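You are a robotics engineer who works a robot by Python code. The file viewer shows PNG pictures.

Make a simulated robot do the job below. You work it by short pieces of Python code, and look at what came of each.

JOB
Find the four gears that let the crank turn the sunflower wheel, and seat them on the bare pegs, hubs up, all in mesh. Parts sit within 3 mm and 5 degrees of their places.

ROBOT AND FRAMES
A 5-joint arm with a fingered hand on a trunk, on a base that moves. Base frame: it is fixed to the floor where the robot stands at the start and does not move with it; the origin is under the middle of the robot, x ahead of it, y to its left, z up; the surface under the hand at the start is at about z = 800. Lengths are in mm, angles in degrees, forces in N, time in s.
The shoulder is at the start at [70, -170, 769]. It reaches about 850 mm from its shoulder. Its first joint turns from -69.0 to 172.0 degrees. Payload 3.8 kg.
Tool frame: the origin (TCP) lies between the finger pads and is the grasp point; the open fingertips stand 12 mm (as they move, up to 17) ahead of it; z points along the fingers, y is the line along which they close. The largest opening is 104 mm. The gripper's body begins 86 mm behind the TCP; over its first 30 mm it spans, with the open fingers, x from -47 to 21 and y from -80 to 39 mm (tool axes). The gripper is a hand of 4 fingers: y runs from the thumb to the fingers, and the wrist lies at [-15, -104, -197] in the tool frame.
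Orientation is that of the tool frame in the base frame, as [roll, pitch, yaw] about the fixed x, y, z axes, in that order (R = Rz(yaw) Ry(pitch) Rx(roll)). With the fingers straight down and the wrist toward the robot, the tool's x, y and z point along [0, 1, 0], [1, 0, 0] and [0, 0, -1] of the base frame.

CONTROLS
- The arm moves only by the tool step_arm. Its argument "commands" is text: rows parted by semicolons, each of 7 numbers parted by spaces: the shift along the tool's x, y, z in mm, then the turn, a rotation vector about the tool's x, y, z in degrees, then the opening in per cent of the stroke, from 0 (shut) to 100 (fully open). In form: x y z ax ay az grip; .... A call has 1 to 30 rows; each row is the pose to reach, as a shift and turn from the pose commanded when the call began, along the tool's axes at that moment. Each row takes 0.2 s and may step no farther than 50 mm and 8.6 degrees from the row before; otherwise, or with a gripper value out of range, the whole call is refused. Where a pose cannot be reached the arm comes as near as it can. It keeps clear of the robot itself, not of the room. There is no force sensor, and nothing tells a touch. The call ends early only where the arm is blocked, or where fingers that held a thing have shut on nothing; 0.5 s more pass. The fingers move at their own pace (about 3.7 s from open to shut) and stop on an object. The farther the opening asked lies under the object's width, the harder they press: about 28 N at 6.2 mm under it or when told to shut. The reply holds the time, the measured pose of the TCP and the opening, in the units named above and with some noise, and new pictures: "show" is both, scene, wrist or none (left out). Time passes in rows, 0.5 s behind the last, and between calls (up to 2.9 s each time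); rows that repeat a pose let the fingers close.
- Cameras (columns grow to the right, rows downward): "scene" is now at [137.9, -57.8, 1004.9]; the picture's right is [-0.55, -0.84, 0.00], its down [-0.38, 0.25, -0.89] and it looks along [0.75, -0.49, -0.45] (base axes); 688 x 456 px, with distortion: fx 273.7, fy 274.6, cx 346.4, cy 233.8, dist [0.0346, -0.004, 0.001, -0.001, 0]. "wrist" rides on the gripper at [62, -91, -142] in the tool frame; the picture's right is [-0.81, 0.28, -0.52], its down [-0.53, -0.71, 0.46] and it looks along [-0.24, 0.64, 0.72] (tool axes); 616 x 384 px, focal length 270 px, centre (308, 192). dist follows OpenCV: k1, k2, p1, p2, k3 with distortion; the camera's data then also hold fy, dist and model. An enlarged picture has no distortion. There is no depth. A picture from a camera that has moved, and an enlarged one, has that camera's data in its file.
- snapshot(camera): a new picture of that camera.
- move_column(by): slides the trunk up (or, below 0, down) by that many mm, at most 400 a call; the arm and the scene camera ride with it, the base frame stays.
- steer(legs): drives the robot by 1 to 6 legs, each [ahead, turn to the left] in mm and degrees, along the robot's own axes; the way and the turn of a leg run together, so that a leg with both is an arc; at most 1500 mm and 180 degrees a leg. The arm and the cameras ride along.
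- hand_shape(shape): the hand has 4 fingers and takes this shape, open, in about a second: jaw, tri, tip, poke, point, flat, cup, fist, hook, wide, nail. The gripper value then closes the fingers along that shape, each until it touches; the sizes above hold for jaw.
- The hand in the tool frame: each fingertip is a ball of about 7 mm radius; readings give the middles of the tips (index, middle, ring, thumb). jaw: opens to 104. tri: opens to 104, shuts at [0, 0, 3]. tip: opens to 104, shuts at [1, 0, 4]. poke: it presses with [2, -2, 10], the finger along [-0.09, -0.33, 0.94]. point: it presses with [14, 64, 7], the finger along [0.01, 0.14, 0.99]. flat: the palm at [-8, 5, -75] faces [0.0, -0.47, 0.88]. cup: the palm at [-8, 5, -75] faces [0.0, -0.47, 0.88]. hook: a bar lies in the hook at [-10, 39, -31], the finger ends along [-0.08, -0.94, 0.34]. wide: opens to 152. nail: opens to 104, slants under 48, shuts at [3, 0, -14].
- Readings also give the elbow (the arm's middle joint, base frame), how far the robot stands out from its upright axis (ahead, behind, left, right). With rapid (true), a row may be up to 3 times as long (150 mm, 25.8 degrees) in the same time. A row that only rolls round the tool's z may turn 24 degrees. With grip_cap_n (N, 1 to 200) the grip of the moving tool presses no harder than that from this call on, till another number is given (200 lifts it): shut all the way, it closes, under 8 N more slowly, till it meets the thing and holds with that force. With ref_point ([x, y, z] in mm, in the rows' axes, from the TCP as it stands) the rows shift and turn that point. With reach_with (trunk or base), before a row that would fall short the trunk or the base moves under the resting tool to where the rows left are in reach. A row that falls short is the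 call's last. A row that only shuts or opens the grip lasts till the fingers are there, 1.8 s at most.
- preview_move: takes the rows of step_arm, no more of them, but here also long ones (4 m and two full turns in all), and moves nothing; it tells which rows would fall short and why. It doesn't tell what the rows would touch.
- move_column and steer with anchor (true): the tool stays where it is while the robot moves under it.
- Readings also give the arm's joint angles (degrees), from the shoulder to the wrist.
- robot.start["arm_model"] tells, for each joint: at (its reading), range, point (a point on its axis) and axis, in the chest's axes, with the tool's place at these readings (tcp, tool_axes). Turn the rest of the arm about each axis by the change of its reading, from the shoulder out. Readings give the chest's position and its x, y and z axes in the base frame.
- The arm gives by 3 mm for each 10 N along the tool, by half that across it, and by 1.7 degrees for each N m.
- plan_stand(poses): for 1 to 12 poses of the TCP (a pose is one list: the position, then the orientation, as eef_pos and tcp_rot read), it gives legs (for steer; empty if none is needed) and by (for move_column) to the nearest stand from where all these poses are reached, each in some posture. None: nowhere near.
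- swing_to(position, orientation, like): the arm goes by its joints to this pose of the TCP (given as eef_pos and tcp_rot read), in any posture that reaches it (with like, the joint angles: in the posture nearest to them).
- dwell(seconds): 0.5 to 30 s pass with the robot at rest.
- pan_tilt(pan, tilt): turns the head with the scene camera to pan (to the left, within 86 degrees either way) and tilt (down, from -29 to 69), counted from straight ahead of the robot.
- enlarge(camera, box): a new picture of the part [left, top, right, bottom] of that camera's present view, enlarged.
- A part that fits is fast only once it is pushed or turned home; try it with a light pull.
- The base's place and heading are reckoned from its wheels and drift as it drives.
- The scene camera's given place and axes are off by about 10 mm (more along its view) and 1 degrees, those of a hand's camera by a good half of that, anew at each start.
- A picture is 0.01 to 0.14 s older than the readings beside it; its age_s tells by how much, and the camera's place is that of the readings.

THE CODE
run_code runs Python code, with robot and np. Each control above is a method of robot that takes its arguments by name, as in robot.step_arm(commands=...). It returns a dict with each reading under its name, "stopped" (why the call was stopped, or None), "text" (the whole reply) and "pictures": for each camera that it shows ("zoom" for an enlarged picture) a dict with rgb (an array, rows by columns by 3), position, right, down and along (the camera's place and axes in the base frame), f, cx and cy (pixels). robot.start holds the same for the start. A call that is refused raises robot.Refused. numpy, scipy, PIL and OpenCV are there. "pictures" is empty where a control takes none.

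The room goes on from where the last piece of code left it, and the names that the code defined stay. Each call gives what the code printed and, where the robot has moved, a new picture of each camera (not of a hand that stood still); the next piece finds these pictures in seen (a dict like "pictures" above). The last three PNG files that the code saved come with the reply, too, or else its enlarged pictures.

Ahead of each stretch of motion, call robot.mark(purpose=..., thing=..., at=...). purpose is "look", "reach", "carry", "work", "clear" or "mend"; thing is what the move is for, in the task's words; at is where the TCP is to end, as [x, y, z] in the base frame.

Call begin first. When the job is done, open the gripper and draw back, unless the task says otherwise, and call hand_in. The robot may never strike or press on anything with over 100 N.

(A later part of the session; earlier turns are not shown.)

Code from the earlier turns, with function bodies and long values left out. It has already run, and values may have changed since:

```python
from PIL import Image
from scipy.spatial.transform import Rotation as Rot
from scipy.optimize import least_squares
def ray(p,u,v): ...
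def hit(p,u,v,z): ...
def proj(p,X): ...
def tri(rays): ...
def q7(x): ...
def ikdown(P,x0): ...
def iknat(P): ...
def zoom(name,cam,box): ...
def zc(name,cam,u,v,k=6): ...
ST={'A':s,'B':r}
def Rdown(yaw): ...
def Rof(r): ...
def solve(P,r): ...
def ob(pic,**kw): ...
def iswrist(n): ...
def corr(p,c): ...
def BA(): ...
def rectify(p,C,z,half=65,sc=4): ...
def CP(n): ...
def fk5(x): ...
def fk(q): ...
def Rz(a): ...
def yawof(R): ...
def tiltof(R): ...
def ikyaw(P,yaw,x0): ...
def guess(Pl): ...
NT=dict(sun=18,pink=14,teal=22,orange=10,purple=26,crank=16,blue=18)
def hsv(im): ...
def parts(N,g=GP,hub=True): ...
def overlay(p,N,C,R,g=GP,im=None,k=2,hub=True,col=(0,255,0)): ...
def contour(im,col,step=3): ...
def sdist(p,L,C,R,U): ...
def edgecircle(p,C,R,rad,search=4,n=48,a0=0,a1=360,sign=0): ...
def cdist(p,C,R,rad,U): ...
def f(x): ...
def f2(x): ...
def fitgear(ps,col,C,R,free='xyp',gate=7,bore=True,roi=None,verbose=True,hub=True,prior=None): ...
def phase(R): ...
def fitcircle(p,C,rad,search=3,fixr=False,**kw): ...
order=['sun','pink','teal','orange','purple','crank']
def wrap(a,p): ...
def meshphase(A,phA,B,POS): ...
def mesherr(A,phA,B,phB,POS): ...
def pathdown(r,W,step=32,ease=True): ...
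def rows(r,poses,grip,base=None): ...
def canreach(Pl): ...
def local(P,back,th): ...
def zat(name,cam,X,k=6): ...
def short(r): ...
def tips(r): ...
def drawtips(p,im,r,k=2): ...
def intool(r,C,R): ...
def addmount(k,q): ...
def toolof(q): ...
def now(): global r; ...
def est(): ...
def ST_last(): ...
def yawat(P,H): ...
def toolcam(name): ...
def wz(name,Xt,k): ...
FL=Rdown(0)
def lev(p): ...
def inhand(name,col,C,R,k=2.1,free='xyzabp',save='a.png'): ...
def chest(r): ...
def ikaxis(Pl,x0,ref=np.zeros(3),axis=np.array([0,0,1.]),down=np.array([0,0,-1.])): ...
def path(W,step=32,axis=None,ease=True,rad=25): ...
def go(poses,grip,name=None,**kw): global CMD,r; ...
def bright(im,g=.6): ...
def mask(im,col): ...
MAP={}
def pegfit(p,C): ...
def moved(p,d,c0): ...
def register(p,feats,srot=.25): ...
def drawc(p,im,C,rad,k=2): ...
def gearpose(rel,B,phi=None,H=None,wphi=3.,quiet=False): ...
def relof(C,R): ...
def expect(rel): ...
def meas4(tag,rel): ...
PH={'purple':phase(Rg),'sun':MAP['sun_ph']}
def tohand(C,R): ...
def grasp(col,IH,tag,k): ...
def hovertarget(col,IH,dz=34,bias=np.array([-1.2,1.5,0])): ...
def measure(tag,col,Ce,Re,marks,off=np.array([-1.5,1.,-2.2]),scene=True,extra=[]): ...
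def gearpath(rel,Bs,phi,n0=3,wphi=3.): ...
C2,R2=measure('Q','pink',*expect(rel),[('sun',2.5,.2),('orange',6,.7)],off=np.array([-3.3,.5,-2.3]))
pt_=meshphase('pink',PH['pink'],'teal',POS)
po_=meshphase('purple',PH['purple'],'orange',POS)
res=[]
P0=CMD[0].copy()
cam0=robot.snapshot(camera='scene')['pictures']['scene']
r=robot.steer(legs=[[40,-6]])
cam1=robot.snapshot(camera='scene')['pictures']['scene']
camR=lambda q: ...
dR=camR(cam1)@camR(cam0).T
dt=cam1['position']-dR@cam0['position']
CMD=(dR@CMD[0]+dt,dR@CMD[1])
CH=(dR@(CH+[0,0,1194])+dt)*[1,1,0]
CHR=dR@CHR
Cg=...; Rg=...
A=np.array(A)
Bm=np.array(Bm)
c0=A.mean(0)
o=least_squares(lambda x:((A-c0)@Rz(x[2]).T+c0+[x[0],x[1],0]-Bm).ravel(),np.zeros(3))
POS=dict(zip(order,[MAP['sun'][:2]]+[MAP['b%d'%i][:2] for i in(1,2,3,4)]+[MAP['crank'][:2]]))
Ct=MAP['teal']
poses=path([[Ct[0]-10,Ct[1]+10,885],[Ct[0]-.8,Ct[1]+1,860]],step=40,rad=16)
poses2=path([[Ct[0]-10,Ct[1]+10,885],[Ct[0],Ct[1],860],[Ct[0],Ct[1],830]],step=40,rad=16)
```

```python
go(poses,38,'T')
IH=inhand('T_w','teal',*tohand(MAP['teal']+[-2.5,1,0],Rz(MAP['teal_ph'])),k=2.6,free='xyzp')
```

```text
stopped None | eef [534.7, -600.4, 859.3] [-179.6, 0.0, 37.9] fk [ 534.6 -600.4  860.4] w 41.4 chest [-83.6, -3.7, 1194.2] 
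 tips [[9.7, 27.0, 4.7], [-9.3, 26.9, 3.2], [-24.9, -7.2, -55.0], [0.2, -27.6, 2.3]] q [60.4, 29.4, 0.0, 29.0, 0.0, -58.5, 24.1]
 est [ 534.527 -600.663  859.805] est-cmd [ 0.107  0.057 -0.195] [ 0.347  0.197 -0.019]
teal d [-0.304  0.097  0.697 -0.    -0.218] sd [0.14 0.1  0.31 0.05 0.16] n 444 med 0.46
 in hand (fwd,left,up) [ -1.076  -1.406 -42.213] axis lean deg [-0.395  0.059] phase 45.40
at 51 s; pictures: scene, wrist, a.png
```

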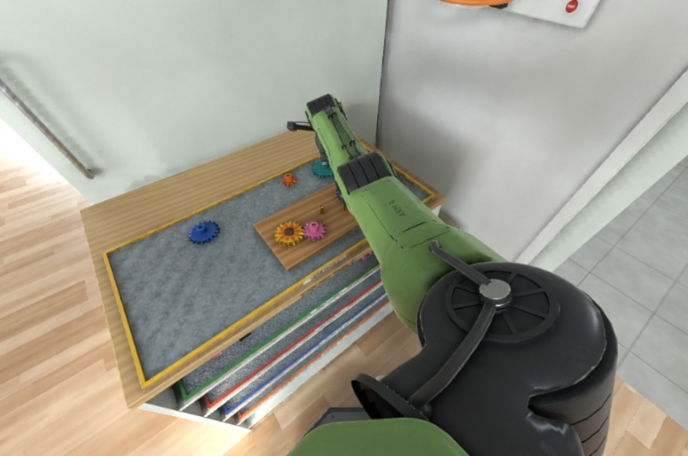

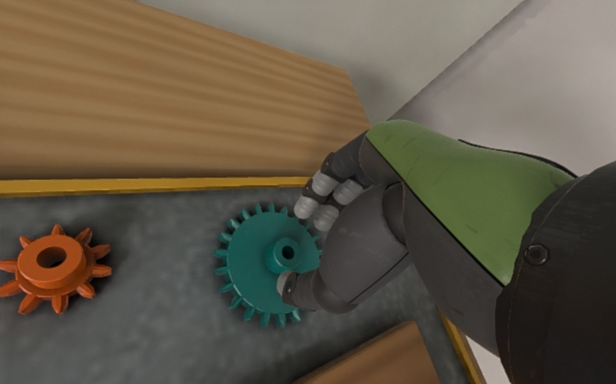

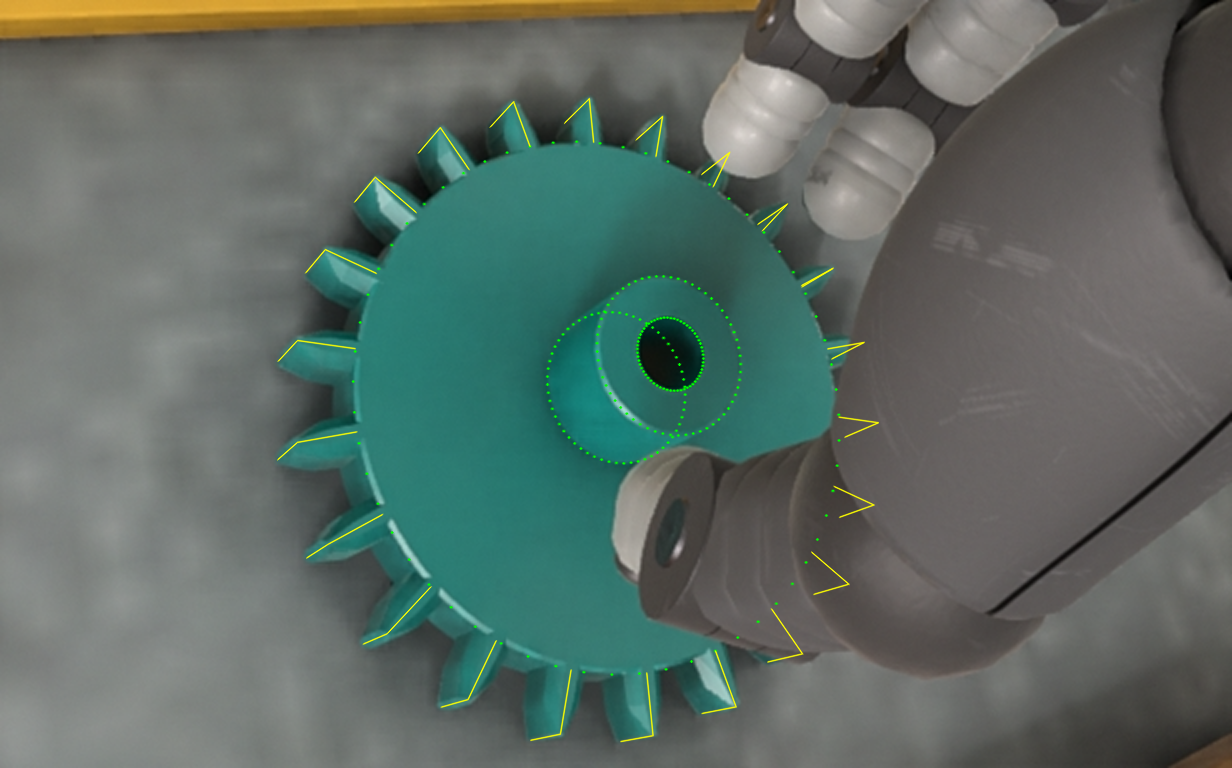

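```python
def grasp(col,IH,tag,k):
    P,Rt=est();Cw=Rt@FL.T@IH[0]
    T=CMD[0]+Cw-Rz(yawof(Rt))@np.array([-2.,-1.7,-15.9]);y0=yawof(CMD[1])
    poses=path([T],step=10)
    go(poses+[poses[-1]],[38]*len(poses)+[0],tag,grip_cap_n=15)
    return inhand(tag+'_w',col,np.array([-2.3,-1.8,-16.1]),Rz(phase(IH[1])+y0-yawof(CMD[1])),k=k)
IH=grasp('teal',IH,'U',2.4)
pt_=meshphase('pink',MAP['pink_ph'],'teal',POS);po_=meshphase('purple',MAP['purple_ph'],'orange',POS);print(pt_,po_,meshphase('orange',po_,'teal',POS))
def yawat(P,H):
    Pl=CHR.T@(np.array(P)-CH-[0,0,H]);x,e,y=ikdown(Pl,guess(Pl));return y,e,x
for H in (1170,1194,1215,1240):
    y,e,x=yawat(np.r_[POS['teal']+[2,-1],857],H);print(H,y,e,wrap(y+phase(CHR)+phase(IH[1]),360/22))
```

```text
rows 4 worst ik 0.00 end q [ 62.2  28.9  20.1 -50.4  22. ] yaw -50.1
stopped None | eef [534.1, -600.6, 832.7] [-179.7, 0.0, 39.8] fk [ 535.2 -600.4  835.1] w 15.6 chest [-83.8, -3.6, 1194.2] 
 tips [[9.0, 12.7, 3.7], [-8.3, 12.0, 2.8], [-25.4, -6.8, -61.3], [-0.3, -17.6, 2.8]] q [62.3, 28.9, 0.0, 20.3, 0.0, -50.9, 22.2]
 est [ 534.443 -600.752  833.431] est-cmd [-0.633  0.259 -0.262] [ 0.25   0.114 -0.152]
teal d [-0.155  1.21  -0.796  0.363  0.084  0.337  0.068] sd [0.12 0.09 0.25 0.18 0.2  0.07 0.15] n 387 med 0.37
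 in hand (fwd,left,up) [ -2.455  -0.59  -16.896] axis lean deg [ 0.084 -0.363] phase 43.82
1.2731925105608237 -7.398864477171742 1.3571309297235015
1170 -52.74090009116105 7.694425076646447e-13 1.2927931269732902
1194 -51.499376355296434 1.231835129993652e-13 2.5343168628379082
1215 -50.21781379791958 1.3476310490076795e-13 3.8158794202147597
1240 -48.496732243308045 3.368895140475446e-13 5.536960974826297
at 54 s; pictures: scene, wrist, a.png
```

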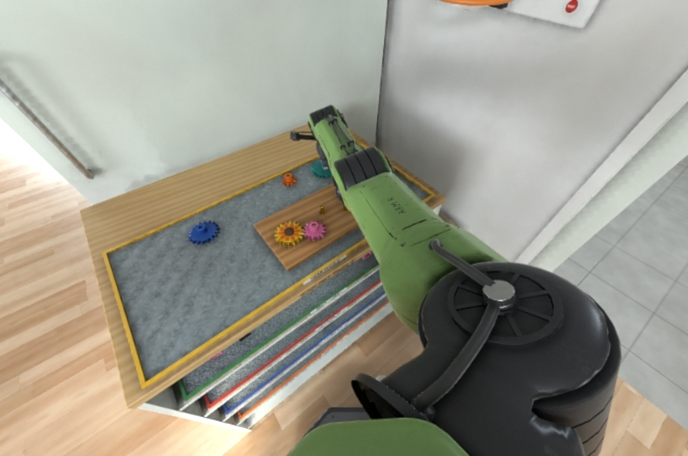

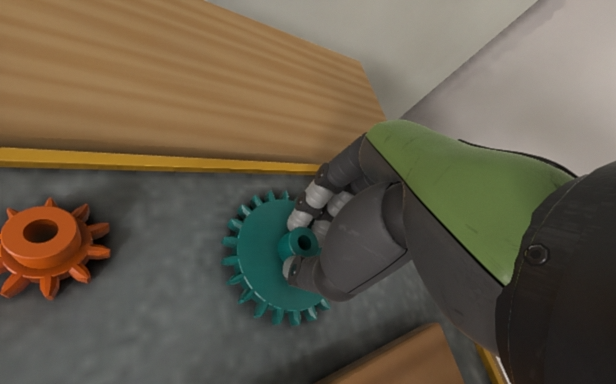

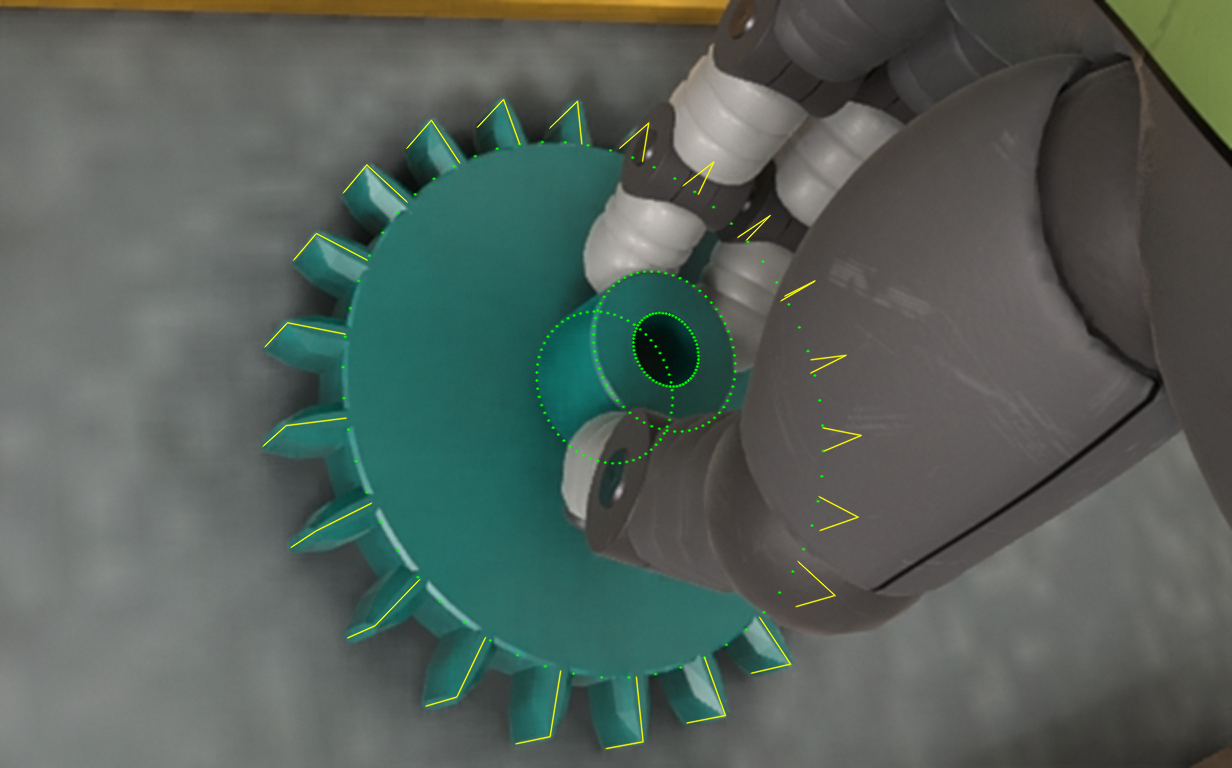

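```python
T=hovertarget('teal',IH,dz=35,bias=np.array([-2.2,1.3,0]));P0=CMD[0].copy()
robot.mark(purpose='carry',thing='teal gear',at=[round(T[0],1),round(T[1],1),849])
go(path([[P0[0],P0[1],885],[T[0]+20,T[1]-24,891],T],step=36,rad=18),0,'V')
IH=inhand('V_w','teal',*IH,k=2.4,save=None)
P,Rt=est();Ce=P+Rt@FL.T@IH[0]+[2.2,-.7,2.];Re=Rt@FL.T@IH[1]
C2,R2=measure('V','teal',Ce,Re,[('pink',3.5,.2),('sun',2.7,.25),('orange',6,.5)],off=np.array([-2.7,.5,-2.]))
```

```text
rows 10 worst ik 0.00 end q [  23.1   28.8  105.7 -104.6   47.5] yaw -59.3
stopped None | eef [401.6, -440.8, 884.8] [-179.9, 0.0, 30.7] fk [ 402.8 -441.4  885.8] w 14.4 chest [-83.7, -3.6, 1194.2] 
 tips [[9.2, 13.6, 3.6], [-8.7, 11.0, 3.2], [-25.1, -4.3, -65.7], [1.3, -16.6, 3.5]] q [23.3, 28.8, 0.0, 105.8, 0.0, -105.0, 47.3]
 est [ 402.035 -441.144  885.071] est-cmd [-0.754  0.401  1.075] [0.056 0.069 0.03 ]
teal d [-0.411 -0.43   0.295 -2.805  0.371 -1.031 -1.437] sd [0.13 0.1  0.27 0.19 0.19 0.08 0.14] n 375 med 0.37
 in hand (fwd,left,up) [ -2.865  -1.019 -16.601] axis lean deg [0.455 2.441] phase 42.79
pink d [-0.593  0.398  0.314 -0.251 -1.325] sd [0.11 0.13 0.55 0.08 0.24] n 321 med 0.84
sun d [-0.002  0.213  0.229  0.186  1.002] sd [0.03 0.03 0.24 0.04 0.13] n 412 med 0.40
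orange d [ 0.367  0.146 -2.131 -0.286  0.819] sd [0.35 0.29 0.42 0.09 0.18] n 367 med 0.49
reg [ 2.175 -0.29   1.737 -0.168 -0.255  0.01 ] res [1.198 1.498 1.068]
teal d [ 0.813 -0.567 -0.29  -0.106 -0.245  0.028 -1.343] sd [0.04 0.15 0.25 0.2  0.16 0.09 0.13] n 381 med 0.34
teal d [-0.046 -0.402 -0.656 -0.21  -0.054  0.023 -0.986] sd [0.04 0.09 0.15 0.22 0.17 0.08 0.09] n 459 med 0.40
lean [2.156 0.905] [2.102 1.115] phase -16.50 -16.48 mod -0.14
bore mouth - peg [-0.91   0.431 35.793] [-0.947 -0.007 35.138]
at 57 s; pictures: scene, wrist, a.png
```

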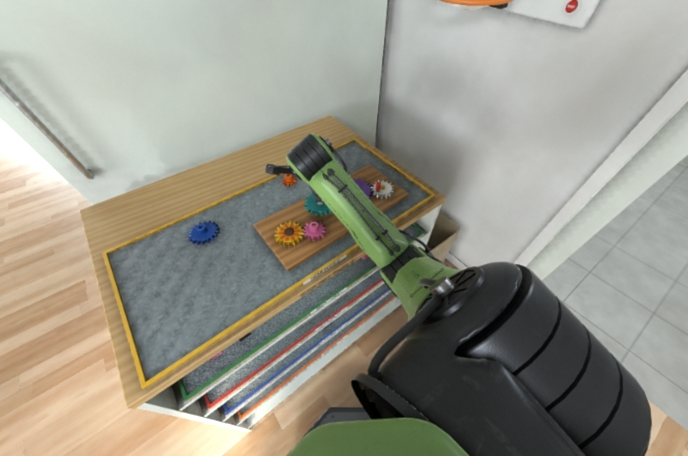

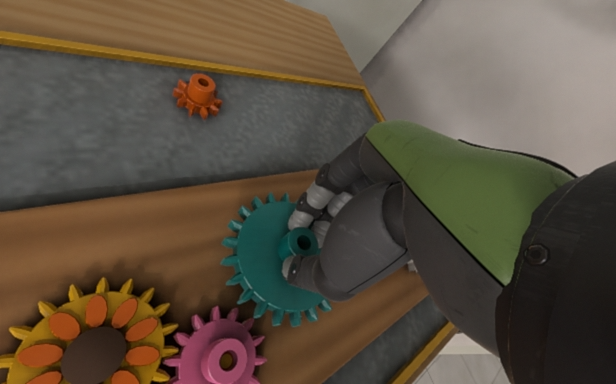

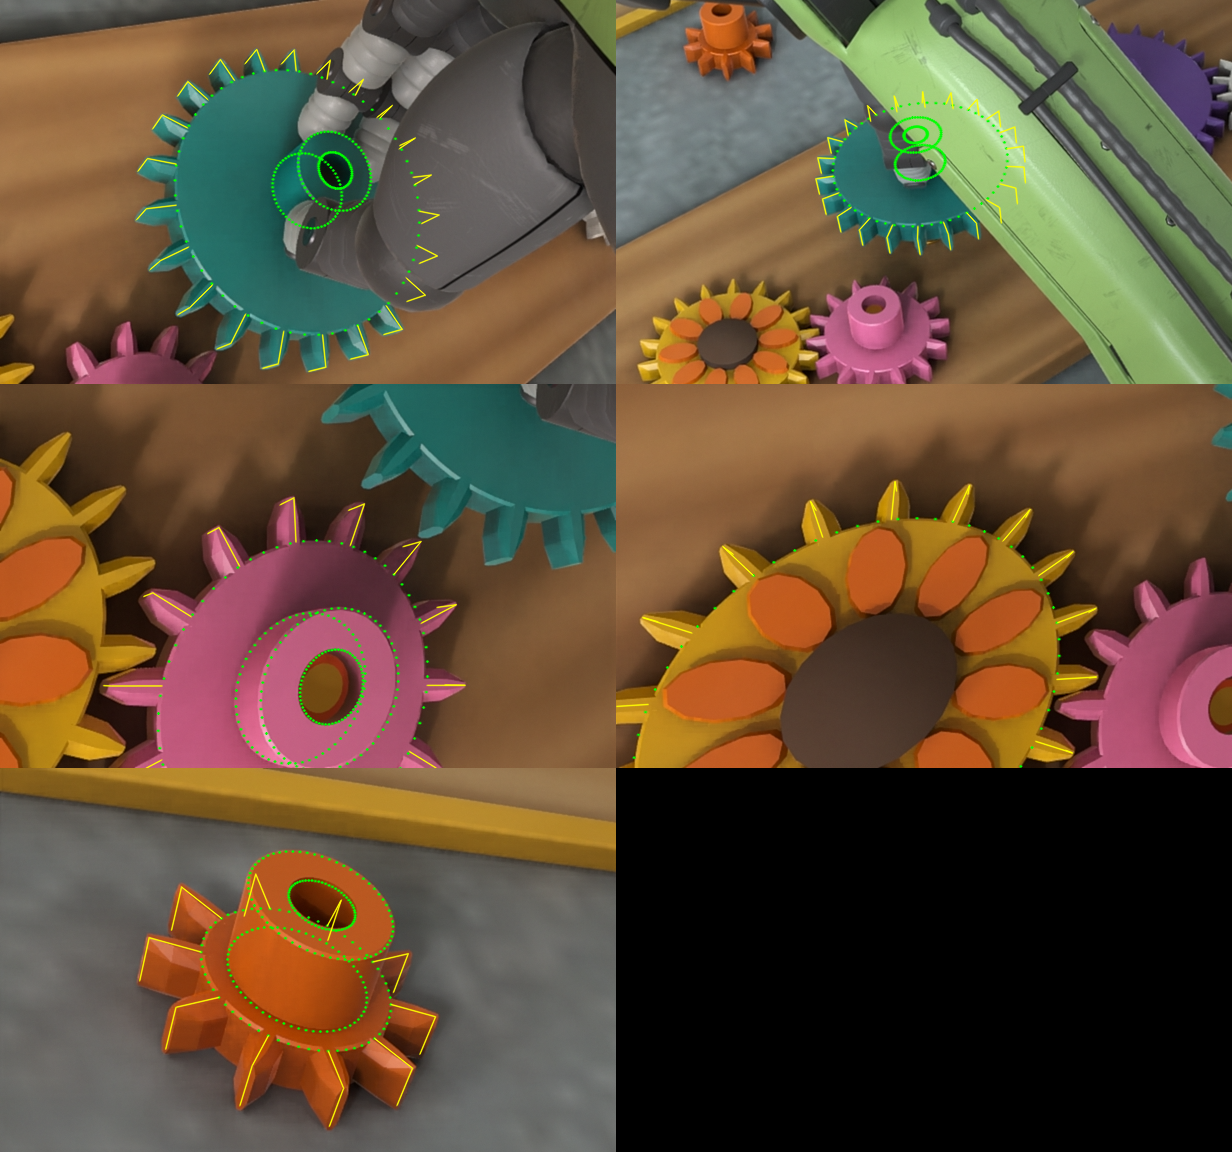

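```python
rel=relof(C2,R2);phi=phase(R2)+wrap(1.2-phase(R2),360/22);print(phi)
gearpose(rel,MAP['b2']+[0,0,10],None)
go(gearpath(rel,[MAP['b2']+[0,0,27.5]],phi,3,wphi=.3),0,'W')
MK=[('pink',3.5,.2),('sun',2.7,.25),('orange',6,.5)];OFF=np.array([-2.9,.8,-2.])
C2,R2=measure('W','teal',*expect(rel),MK,off=OFF)
```

```text
-15.163636363636366
H 1194 lean [-0.  0.] phase -18.3 tool tilt 2.3 yaw -61.1 q [ 19.7  28.6 104.7 -99.8  51.8]
H 1194 lean [0.2 0.5] phase -18.1 tool tilt 2.0 yaw -60.9 q [  21.4   29.   106.1 -102.6   50.7]
stopped None | eef [402.3, -441.4, 875.6] [179.5, -1.6, 29.2] fk [ 402.4 -441.4  876.3] w 14.0 chest [-83.6, -3.6, 1194.2] 
 tips [[9.2, 13.6, 3.6], [-8.1, 11.7, 3.5], [-25.1, -4.3, -65.7], [1.3, -16.6, 3.5]] q [21.6, 28.9, 0.0, 105.9, 0.0, -103.0, 50.2]
 est [ 402.192 -441.525  876.075] est-cmd [-0.681  0.202 -0.282] [0.052 0.412 0.141]
pink d [-0.75   0.334  1.257 -0.316 -0.955] sd [0.11 0.13 0.52 0.08 0.28] n 314 med 0.76
sun d [-0.256 -0.031  0.933  0.186  0.97 ] sd [0.03 0.03 0.24 0.04 0.14] n 390 med 0.43
orange d [ 0.144 -0.244 -1.423 -0.249  0.91 ] sd [0.35 0.28 0.4  0.09 0.19] n 378 med 0.51
reg [ 2.684 -0.469  1.099 -0.154 -0.237  0.045] res [1.149 1.444 1.003]
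teal d [ 0.383  0.454 -0.708  1.357 -0.838  0.207 -1.208] sd [0.04 0.15 0.27 0.21 0.15 0.08 0.14] n 379 med 0.37
teal d [-0.068 -0.507 -0.866 -0.254 -0.005 -0.031 -0.761] sd [0.04 0.08 0.16 0.24 0.17 0.08 0.09] n 465 med 0.42
lean [-0.665 -0.838] [-0.67  -0.584] phase -17.88 -17.91 mod -1.51
bore mouth - peg [ 0.529  0.691 26.793] [ 0.462  0.14  25.926]
at 58 s; pictures: scene, wrist, a.png
```

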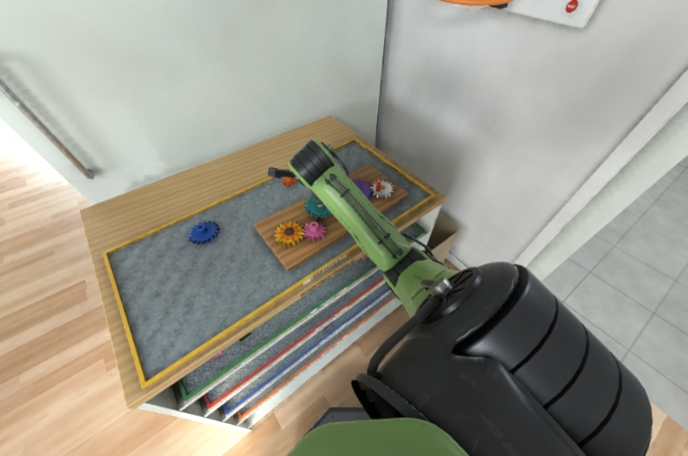

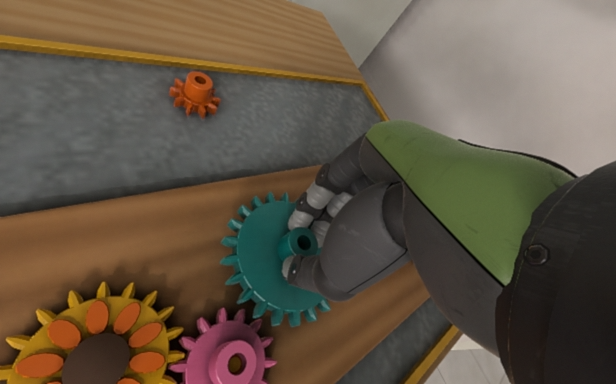

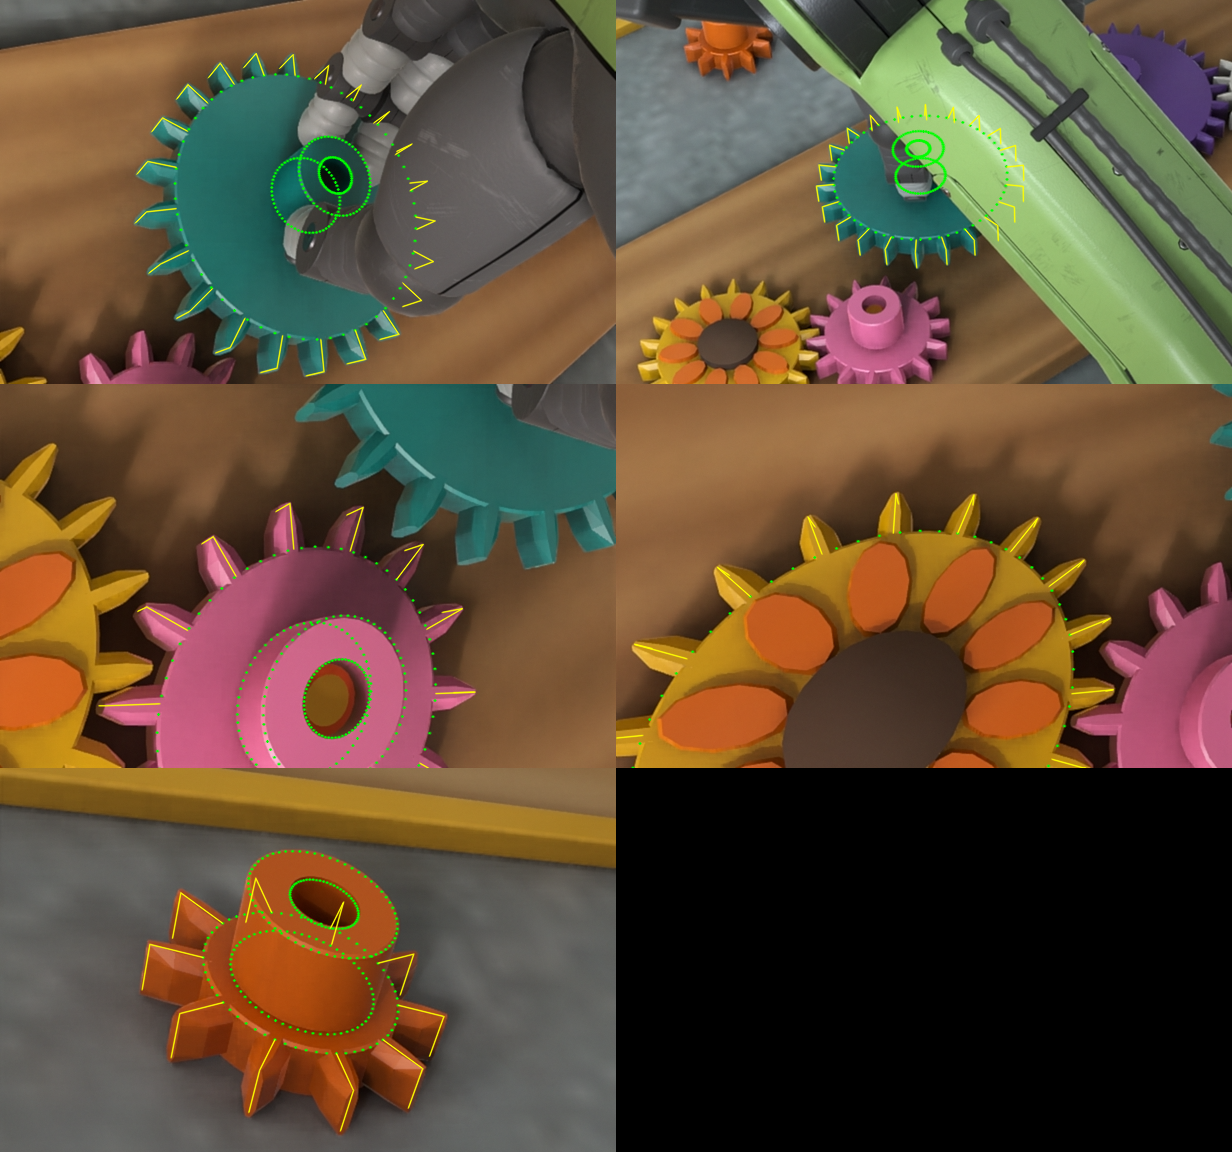

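```python
rel=relof(C2,R2)
go(gearpath(rel,[MAP['b2']+[0,0,z] for z in (24.5,22.5,20.5,18.5,16.3,14)],phi,2,wphi=.6),0,'X')
C2,R2=measure('X','teal',*expect(rel),MK,off=OFF)
```

```text
H 1194 lean [0. 0.] phase -15.2 tool tilt 1.4 yaw -58.2 q [ 19.9  28.8 105.5 -99.9  48.6]
stopped None | eef [403.0, -441.6, 864.2] [179.0, -0.8, 31.8] fk [ 403.  -441.3  864.9] w 14.2 chest [-83.8, -3.5, 1194.2] 
 tips [[8.8, 13.5, 3.6], [-8.1, 11.7, 3.5], [-25.1, -4.3, -65.7], [0.7, -17.4, 3.0]] q [20.1, 28.7, 0.0, 105.4, 0.0, -100.1, 48.6]
 est [ 402.859 -441.414  864.542] est-cmd [0.118 0.13  0.093] [ 0.094  0.116 -0.042]
pink d [-0.507  0.71  -0.094 -0.145 -1.353] sd [0.09 0.12 0.45 0.07 0.25] n 317 med 0.89
sun d [0.223 0.748 0.792 0.309 0.669] sd [0.04 0.03 0.24 0.04 0.16] n 380 med 0.46
orange d [ 0.016  1.432 -0.672 -0.319  0.563] sd [0.34 0.27 0.36 0.08 0.18] n 370 med 0.57
reg [ 2.423 -1.162  1.346 -0.171 -0.2   -0.028] res [1.455 1.579 0.998]
teal d [ 0.314  0.456  1.422  0.927 -1.201  2.406 -1.161] sd [0.04 0.18 0.3  0.23 0.15 0.09 0.17] n 360 med 0.45
teal d [-0.047 -0.596 -0.982 -0.174  0.044 -0.074 -0.651] sd [0.04 0.09 0.16 0.23 0.17 0.08 0.1 ] n 436 med 0.46
lean [-1.194 -0.903] [-1.149 -0.729] phase -12.79 -12.86 mod 3.57
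bore mouth - peg [ 0.524  0.618 15.425] [ 0.469 -0.008 14.443]
at 60 s; pictures: scene, wrist, a.png
```

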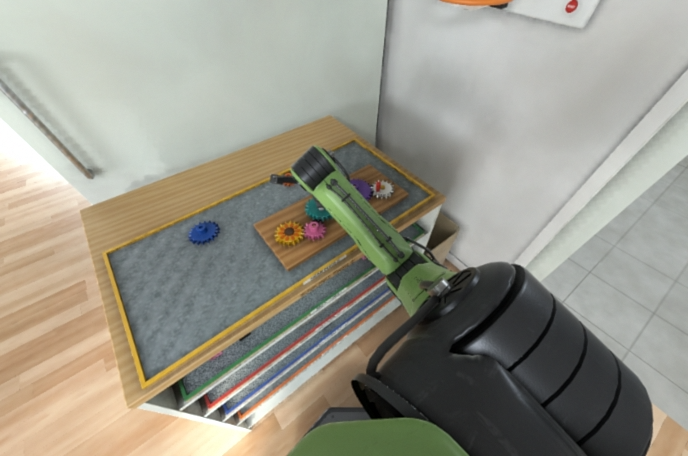

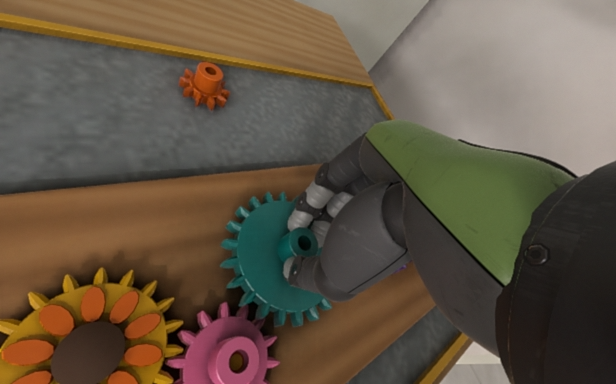

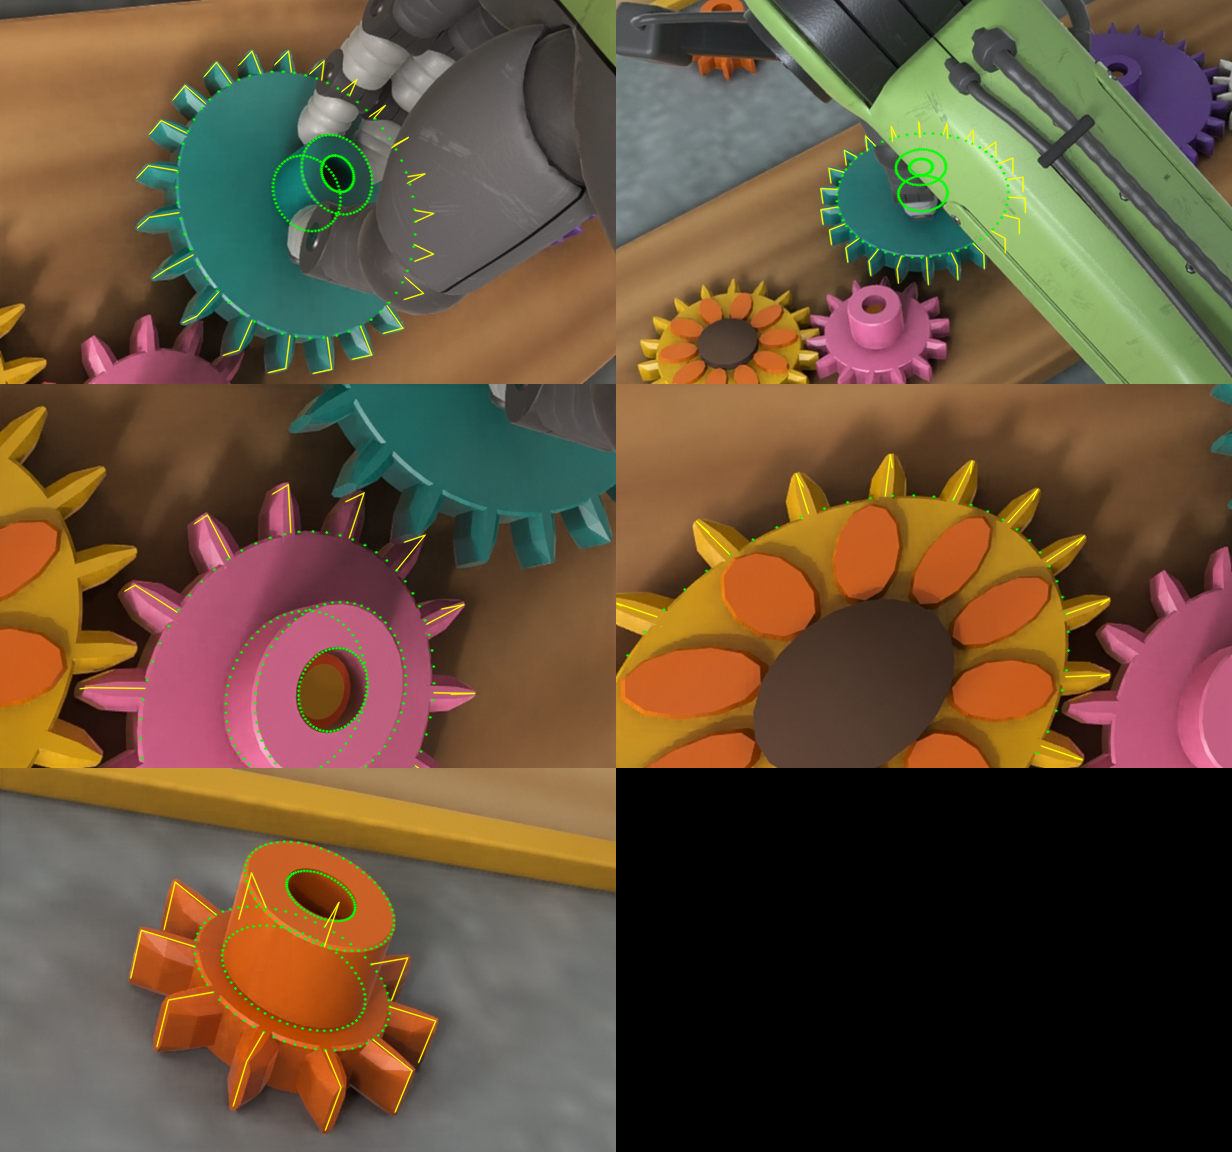

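```python
Rl=Rot.from_rotvec(.7*np.cross(R2[:,2],[0,0,1])).as_matrix()@R2
rel=relof(C2,Rl)
go(gearpath(rel,[MAP['b2']+[.2,0,z] for z in (12,9.5,7,4.5,2,.3,-.5)],phi+1.,2,wphi=2),0,'Y')
C2,R2=measure('Y','teal',*expect(rel),MK,off=OFF)
p=zat('Y_hub','wrist',C2+[-10,25,5],3);Image.fromarray(bright(p['rgb'])).save('b.png')
```

```text
H 1194 lean [-0.4 -1.3] phase -14.0 tool tilt 1.5 yaw -59.4 q [ 19.   28.4 103.8 -98.2  50.3]
stopped None | eef [401.7, -441.1, 850.4] [179.7, -1.4, 30.7] fk [ 402.8 -441.7  851.3] w 14.1 chest [-83.8, -3.3, 1194.2] 
 tips [[8.8, 13.5, 3.6], [-8.1, 11.7, 3.5], [-25.1, -4.3, -65.7], [0.7, -17.4, 3.0]] q [19.1, 28.4, 0.0, 104.0, 0.0, -98.3, 50.1]
 est [ 402.319 -441.339  850.769] est-cmd [-0.276  0.565  1.271] [-0.107 -0.038  0.215]
pink d [ 0.01   0.427 -0.92  -0.035 -0.742] sd [0.08 0.09 0.34 0.06 0.21] n 317 med 0.75
sun d [0.875 0.655 0.508 0.265 0.581] sd [0.03 0.03 0.2  0.04 0.16] n 381 med 0.48
orange d [ 0.636  1.525 -0.79  -0.301  0.559] sd [0.3  0.24 0.3  0.09 0.18] n 384 med 0.65
reg [ 1.878 -1.089  1.67  -0.168 -0.183 -0.057] res [1.775 1.641 1.038]
teal d [ 0.365  0.349  2.234 -0.486 -0.336 -0.439 -1.318] sd [0.05 0.2  0.33 0.25 0.19 0.11 0.18] n 326 med 0.57
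teal d [ 0.031 -0.602 -1.066 -0.202  0.06   0.036 -0.609] sd [0.06 0.12 0.2  0.27 0.21 0.1  0.12] n 377 med 0.60
lean [-0.711 -0.817] [-0.651 -0.615] phase -14.44 -14.40 mod 1.92
bore mouth - peg [0.622 0.263 1.733] [ 0.642 -0.375  0.666]
at 61 s; pictures: scene, wrist, a.png, b.png
```

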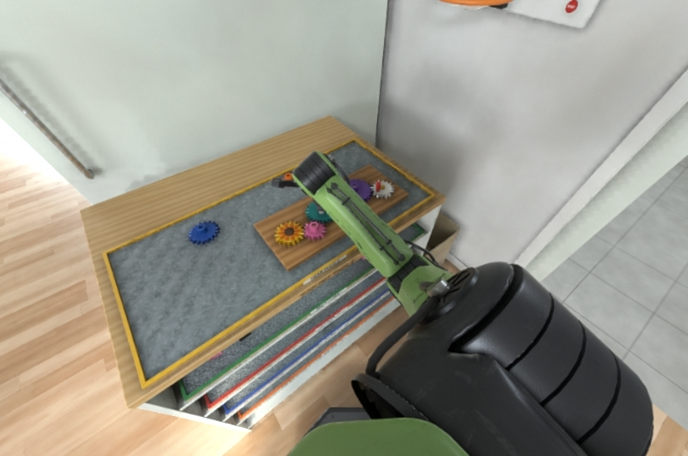

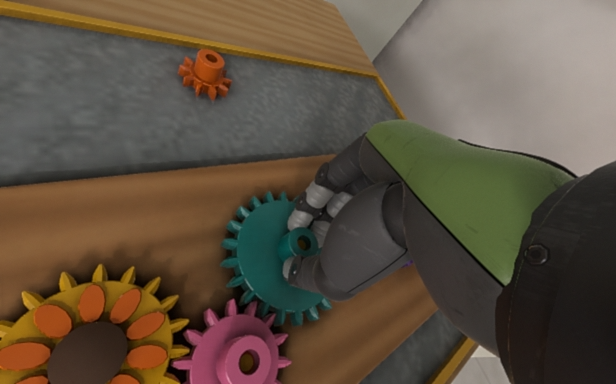

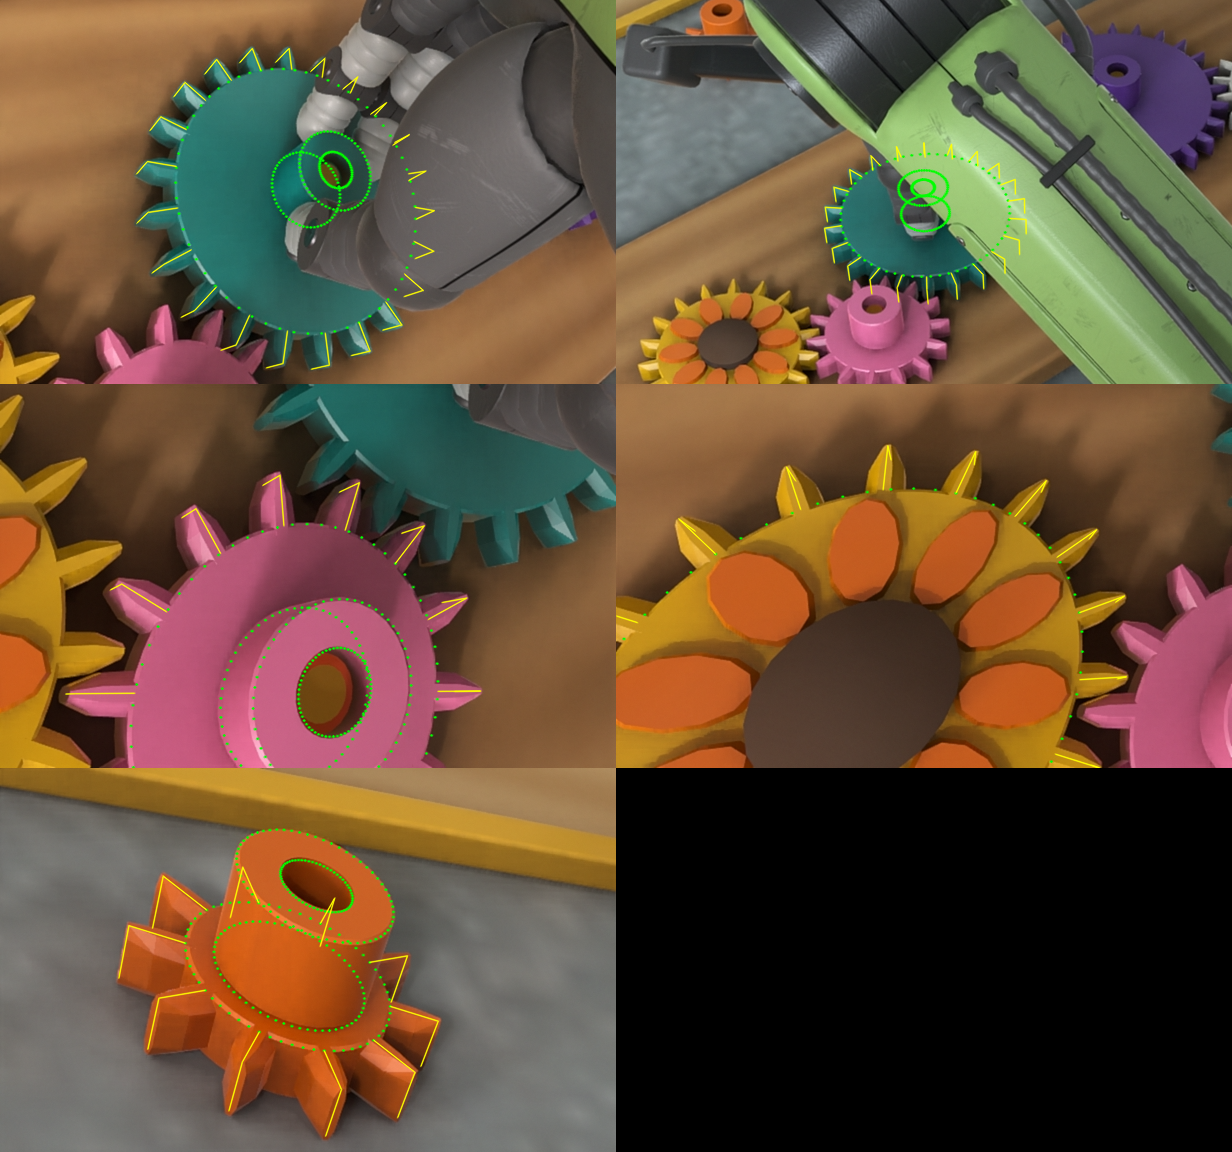

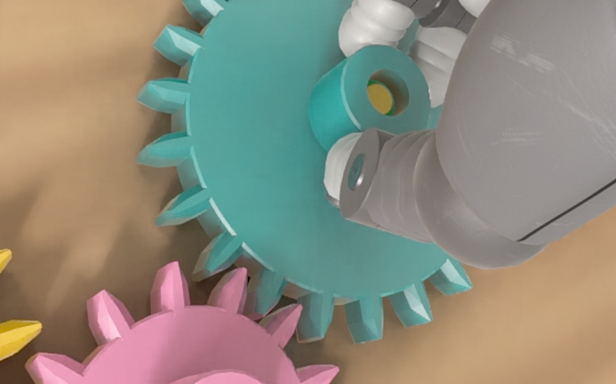

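```python
P0=CMD[0].copy();Co=MAP['orange']
robot.mark(purpose='clear',thing='teal gear',at=[P0[0],P0[1],878])
go([CMD],38)
robot.mark(purpose='reach',thing='orange gear',at=[Co[0],Co[1],833])
go(path([[P0[0],P0[1],888],[Co[0]-14,Co[1]+4,885],[Co[0]-.5,Co[1]+.7,860]],step=36,rad=13),38,'Z')
IH=inhand('Z_w','orange',*tohand(MAP['orange']+[-2.5,1,0],Rz(MAP['orange_ph'])),k=4,free='xyzp')
p=zat('Z_s','scene',np.r_[POS['teal']+[-10,0],835])
Cg,Rg=fitgear([p],'teal',np.r_[POS['teal'],835.5],Rz(phase(R2)),gate=4);MAP['teal']=Cg;MAP['teal_ph']=phase(Rg)
Image.fromarray(overlay(p,22,Cg,Rg)).save('b.png')
print('orange wants',meshphase('teal',MAP['teal_ph'],'orange',POS),meshphase('purple',MAP['purple_ph'],'orange',POS))
y0=yawat(np.r_[Co[:2],833],1194)[0]
for H in (1194,1215,1235,1255,1275,1295):
    y,e,x=yawat(np.r_[POS['orange']+[1,-1],860],H);print(H,y,e,wrap(MAP['orange_ph']+y-y0,36))
```

```text
stopped None | eef [402.5, -442.9, 850.0] [179.7, -1.3, 30.7] fk [ 402.7 -442.   850.7] w 39.1 chest [-83.7, -3.6, 1194.2] 
 tips [[9.0, 27.2, 4.2], [-8.8, 26.9, 3.8], [-24.7, -6.7, -56.5], [0.7, -27.9, 2.1]] q [19.1, 28.4, 0.0, 103.9, 0.0, -98.3, 50.1]
 est [ 402.776 -442.837  850.237] est-cmd [ 0.181 -0.933  0.74 ] [-0.098  0.047  0.185]
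rows 9 worst ik 0.00 end q [ 53.7  20.2  46.2 -66.3  19.9] yaw -38.8
stopped None | eef [583.4, -481.8, 861.9] [-179.8, 0.0, 51.2] fk [ 583.3 -482.   861.7] w 39.2 chest [-83.8, -3.5, 1194.2] 
 tips [[9.0, 27.2, 4.2], [-8.8, 26.9, 3.8], [-24.7, -6.7, -56.5], [0.7, -27.9, 2.1]] q [53.9, 20.2, 0.0, 46.2, 0.0, -66.6, 19.8]
 est [ 583.453 -481.925  861.296] est-cmd [0.22  0.234 1.296] [ 0.11   0.109 -0.027]
orange d [-0.477  0.199  1.796 -0.363 -1.064] sd [0.31 0.21 0.66 0.1  0.28] n 300 med 0.57
 in hand (fwd,left,up) [ -2.129  -1.154 -42.604] axis lean deg [-0.154  0.017] phase 63.75
teal d [-0.163 -0.077 -0.823  0.001] sd [0.24 0.21 0.34 0.23] n 104 med 0.75
orange wants -6.835720510607757 -7.398864477171742
1194 -71.04642497315058 2.6974563080345953e-13 -13.67492509049643
1215 -69.31758713014924 2.5789131547728003e-13 -11.946087247495086
1235 -67.39365953618082 2.4244265507630048e-11 -10.022159653526671
1255 -65.23928699193351 3.253630010349362e-13 -7.867787109279362
1275 -62.902304892400814 1.8789732397446417e-12 -5.530805009746665
1295 -60.43687228644232 2.7156195685973705e-13 -3.0653724037881744
at 65 s; pictures: scene, wrist, a.png, b.png
```

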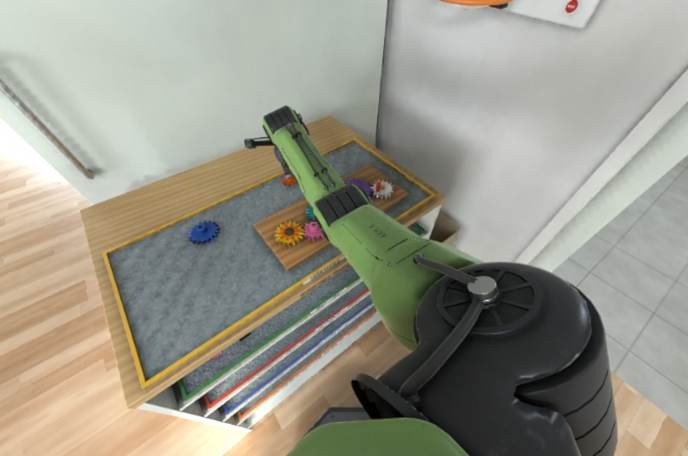

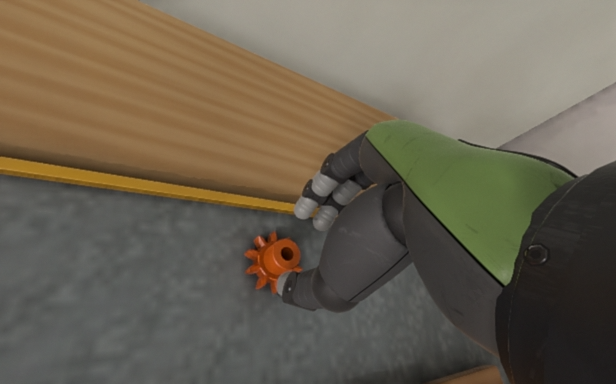

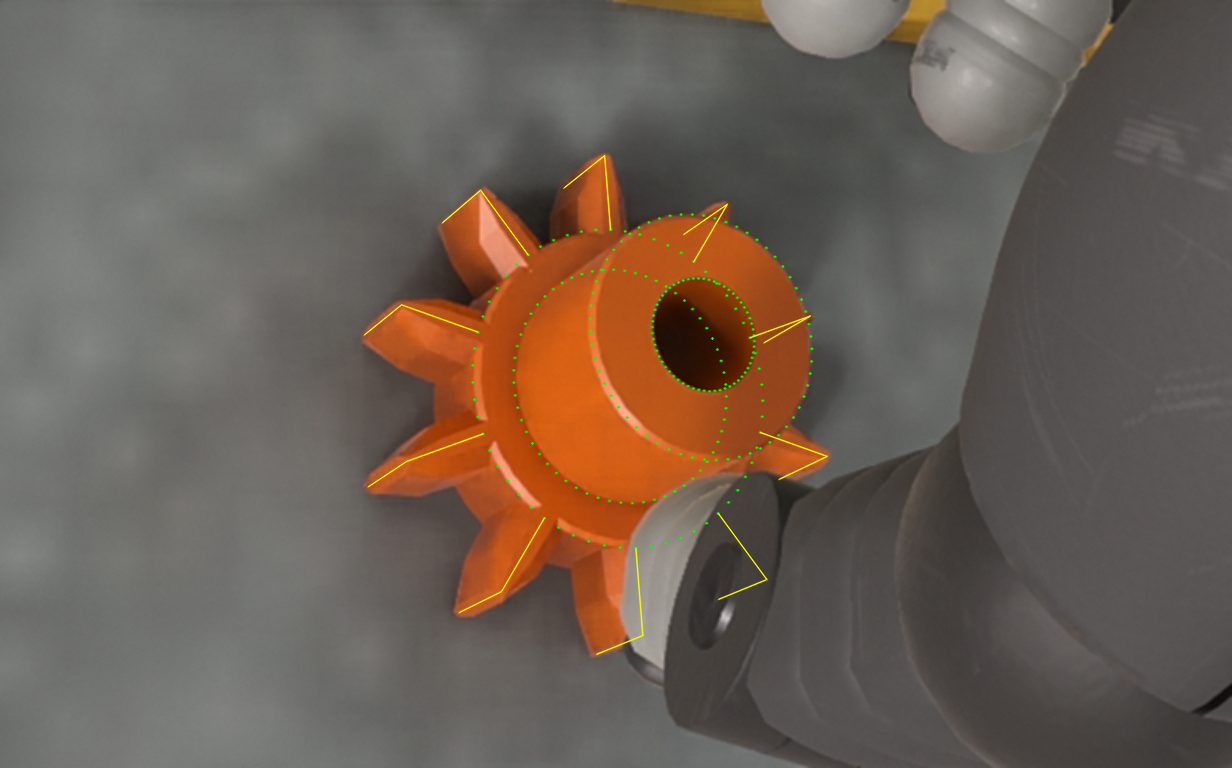

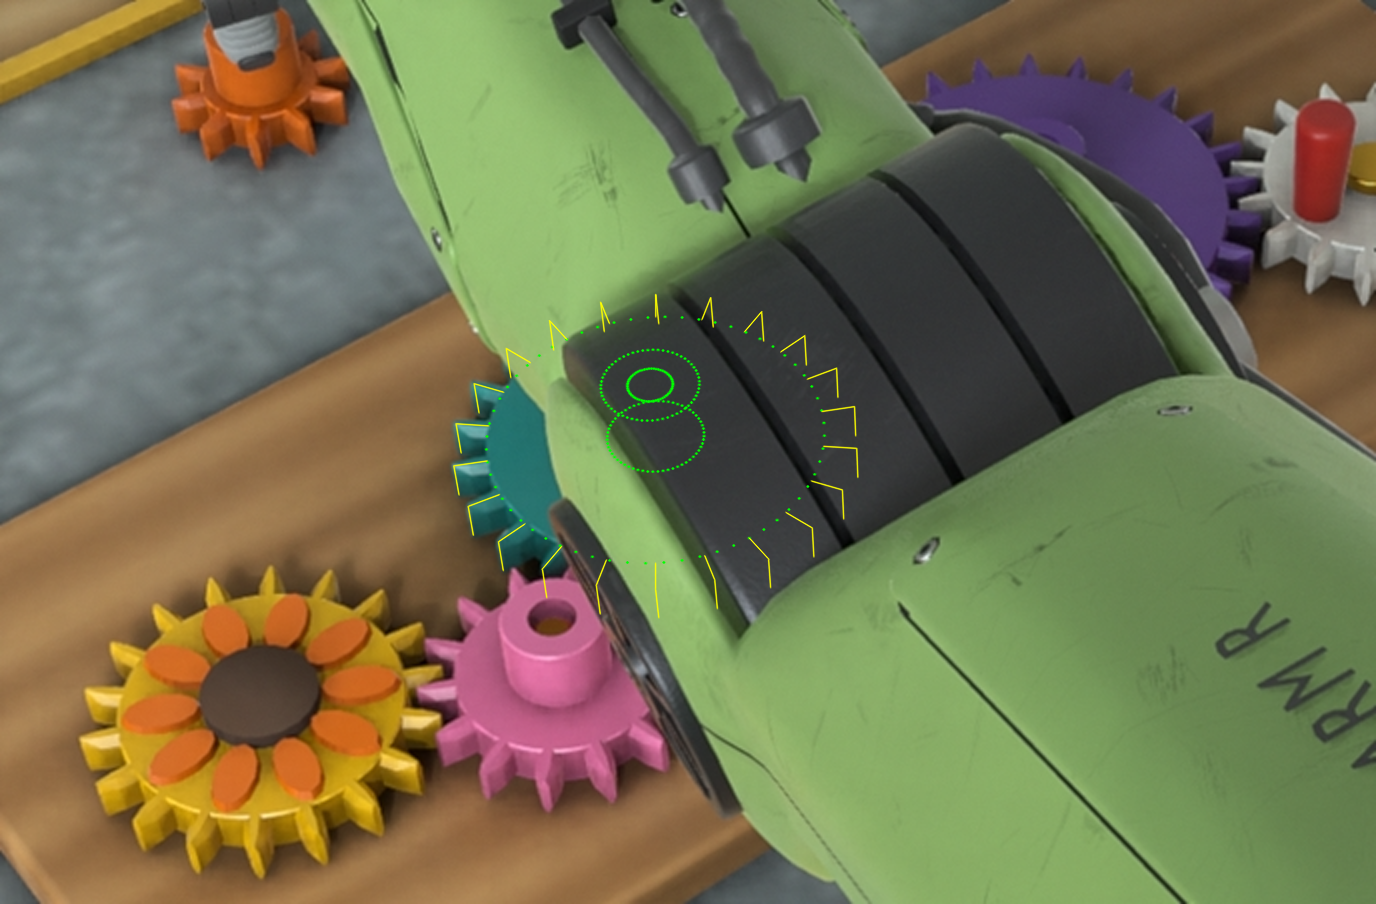

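```python
IH=(IH[0]+[.3,-.2,-.6],IH[1])
IH=grasp('orange',IH,'a',3.8)
for H in (1235,1255,1275,1295):
    y,e,x=yawat(np.r_[POS['orange']+[1,-1],860],H);print(H,y,e,wrap(y+phase(CHR)+phase(IH[1]),36))
```

```text
rows 4 worst ik 0.00 end q [ 53.2  19.8  41.7 -61.2  19.7] yaw -38.2
stopped None | eef [583.5, -482.7, 831.9] [-179.8, -0.1, 51.8] fk [ 583.6 -481.   832.7] w 14.8 chest [-83.7, -3.5, 1194.2] 
 tips [[9.3, 12.5, 4.0], [-9.7, 13.5, 3.9], [-25.5, -7.3, -59.3], [0.2, -17.2, 2.9]] q [53.5, 19.7, 0.0, 41.3, 0.0, -61.4, 19.7]
 est [ 583.399 -481.969  832.144] est-cmd [-0.102 -0.055 -0.556] [ 0.226  0.14  -0.018]
orange d [-1.085  0.683  2.123  0.027  1.19  -1.549 -1.875] sd [0.36 0.25 0.63 0.19 0.23 0.2  0.38] n 248 med 0.36
 in hand (fwd,left,up) [ -3.385  -1.117 -13.977] axis lean deg [ 1.19  -0.027] phase 61.59
1235 -67.39365953618082 2.4244265507630048e-11 -11.952279598852911
1255 -65.23928699193351 3.253630010349362e-13 -9.797907054605602
1275 -62.902304892400814 1.8789732397446417e-12 -7.4609249550728975
1295 -60.43687228644232 2.7156195685973705e-13 -4.995492349114414
at 68 s; pictures: scene, wrist, a.png
```

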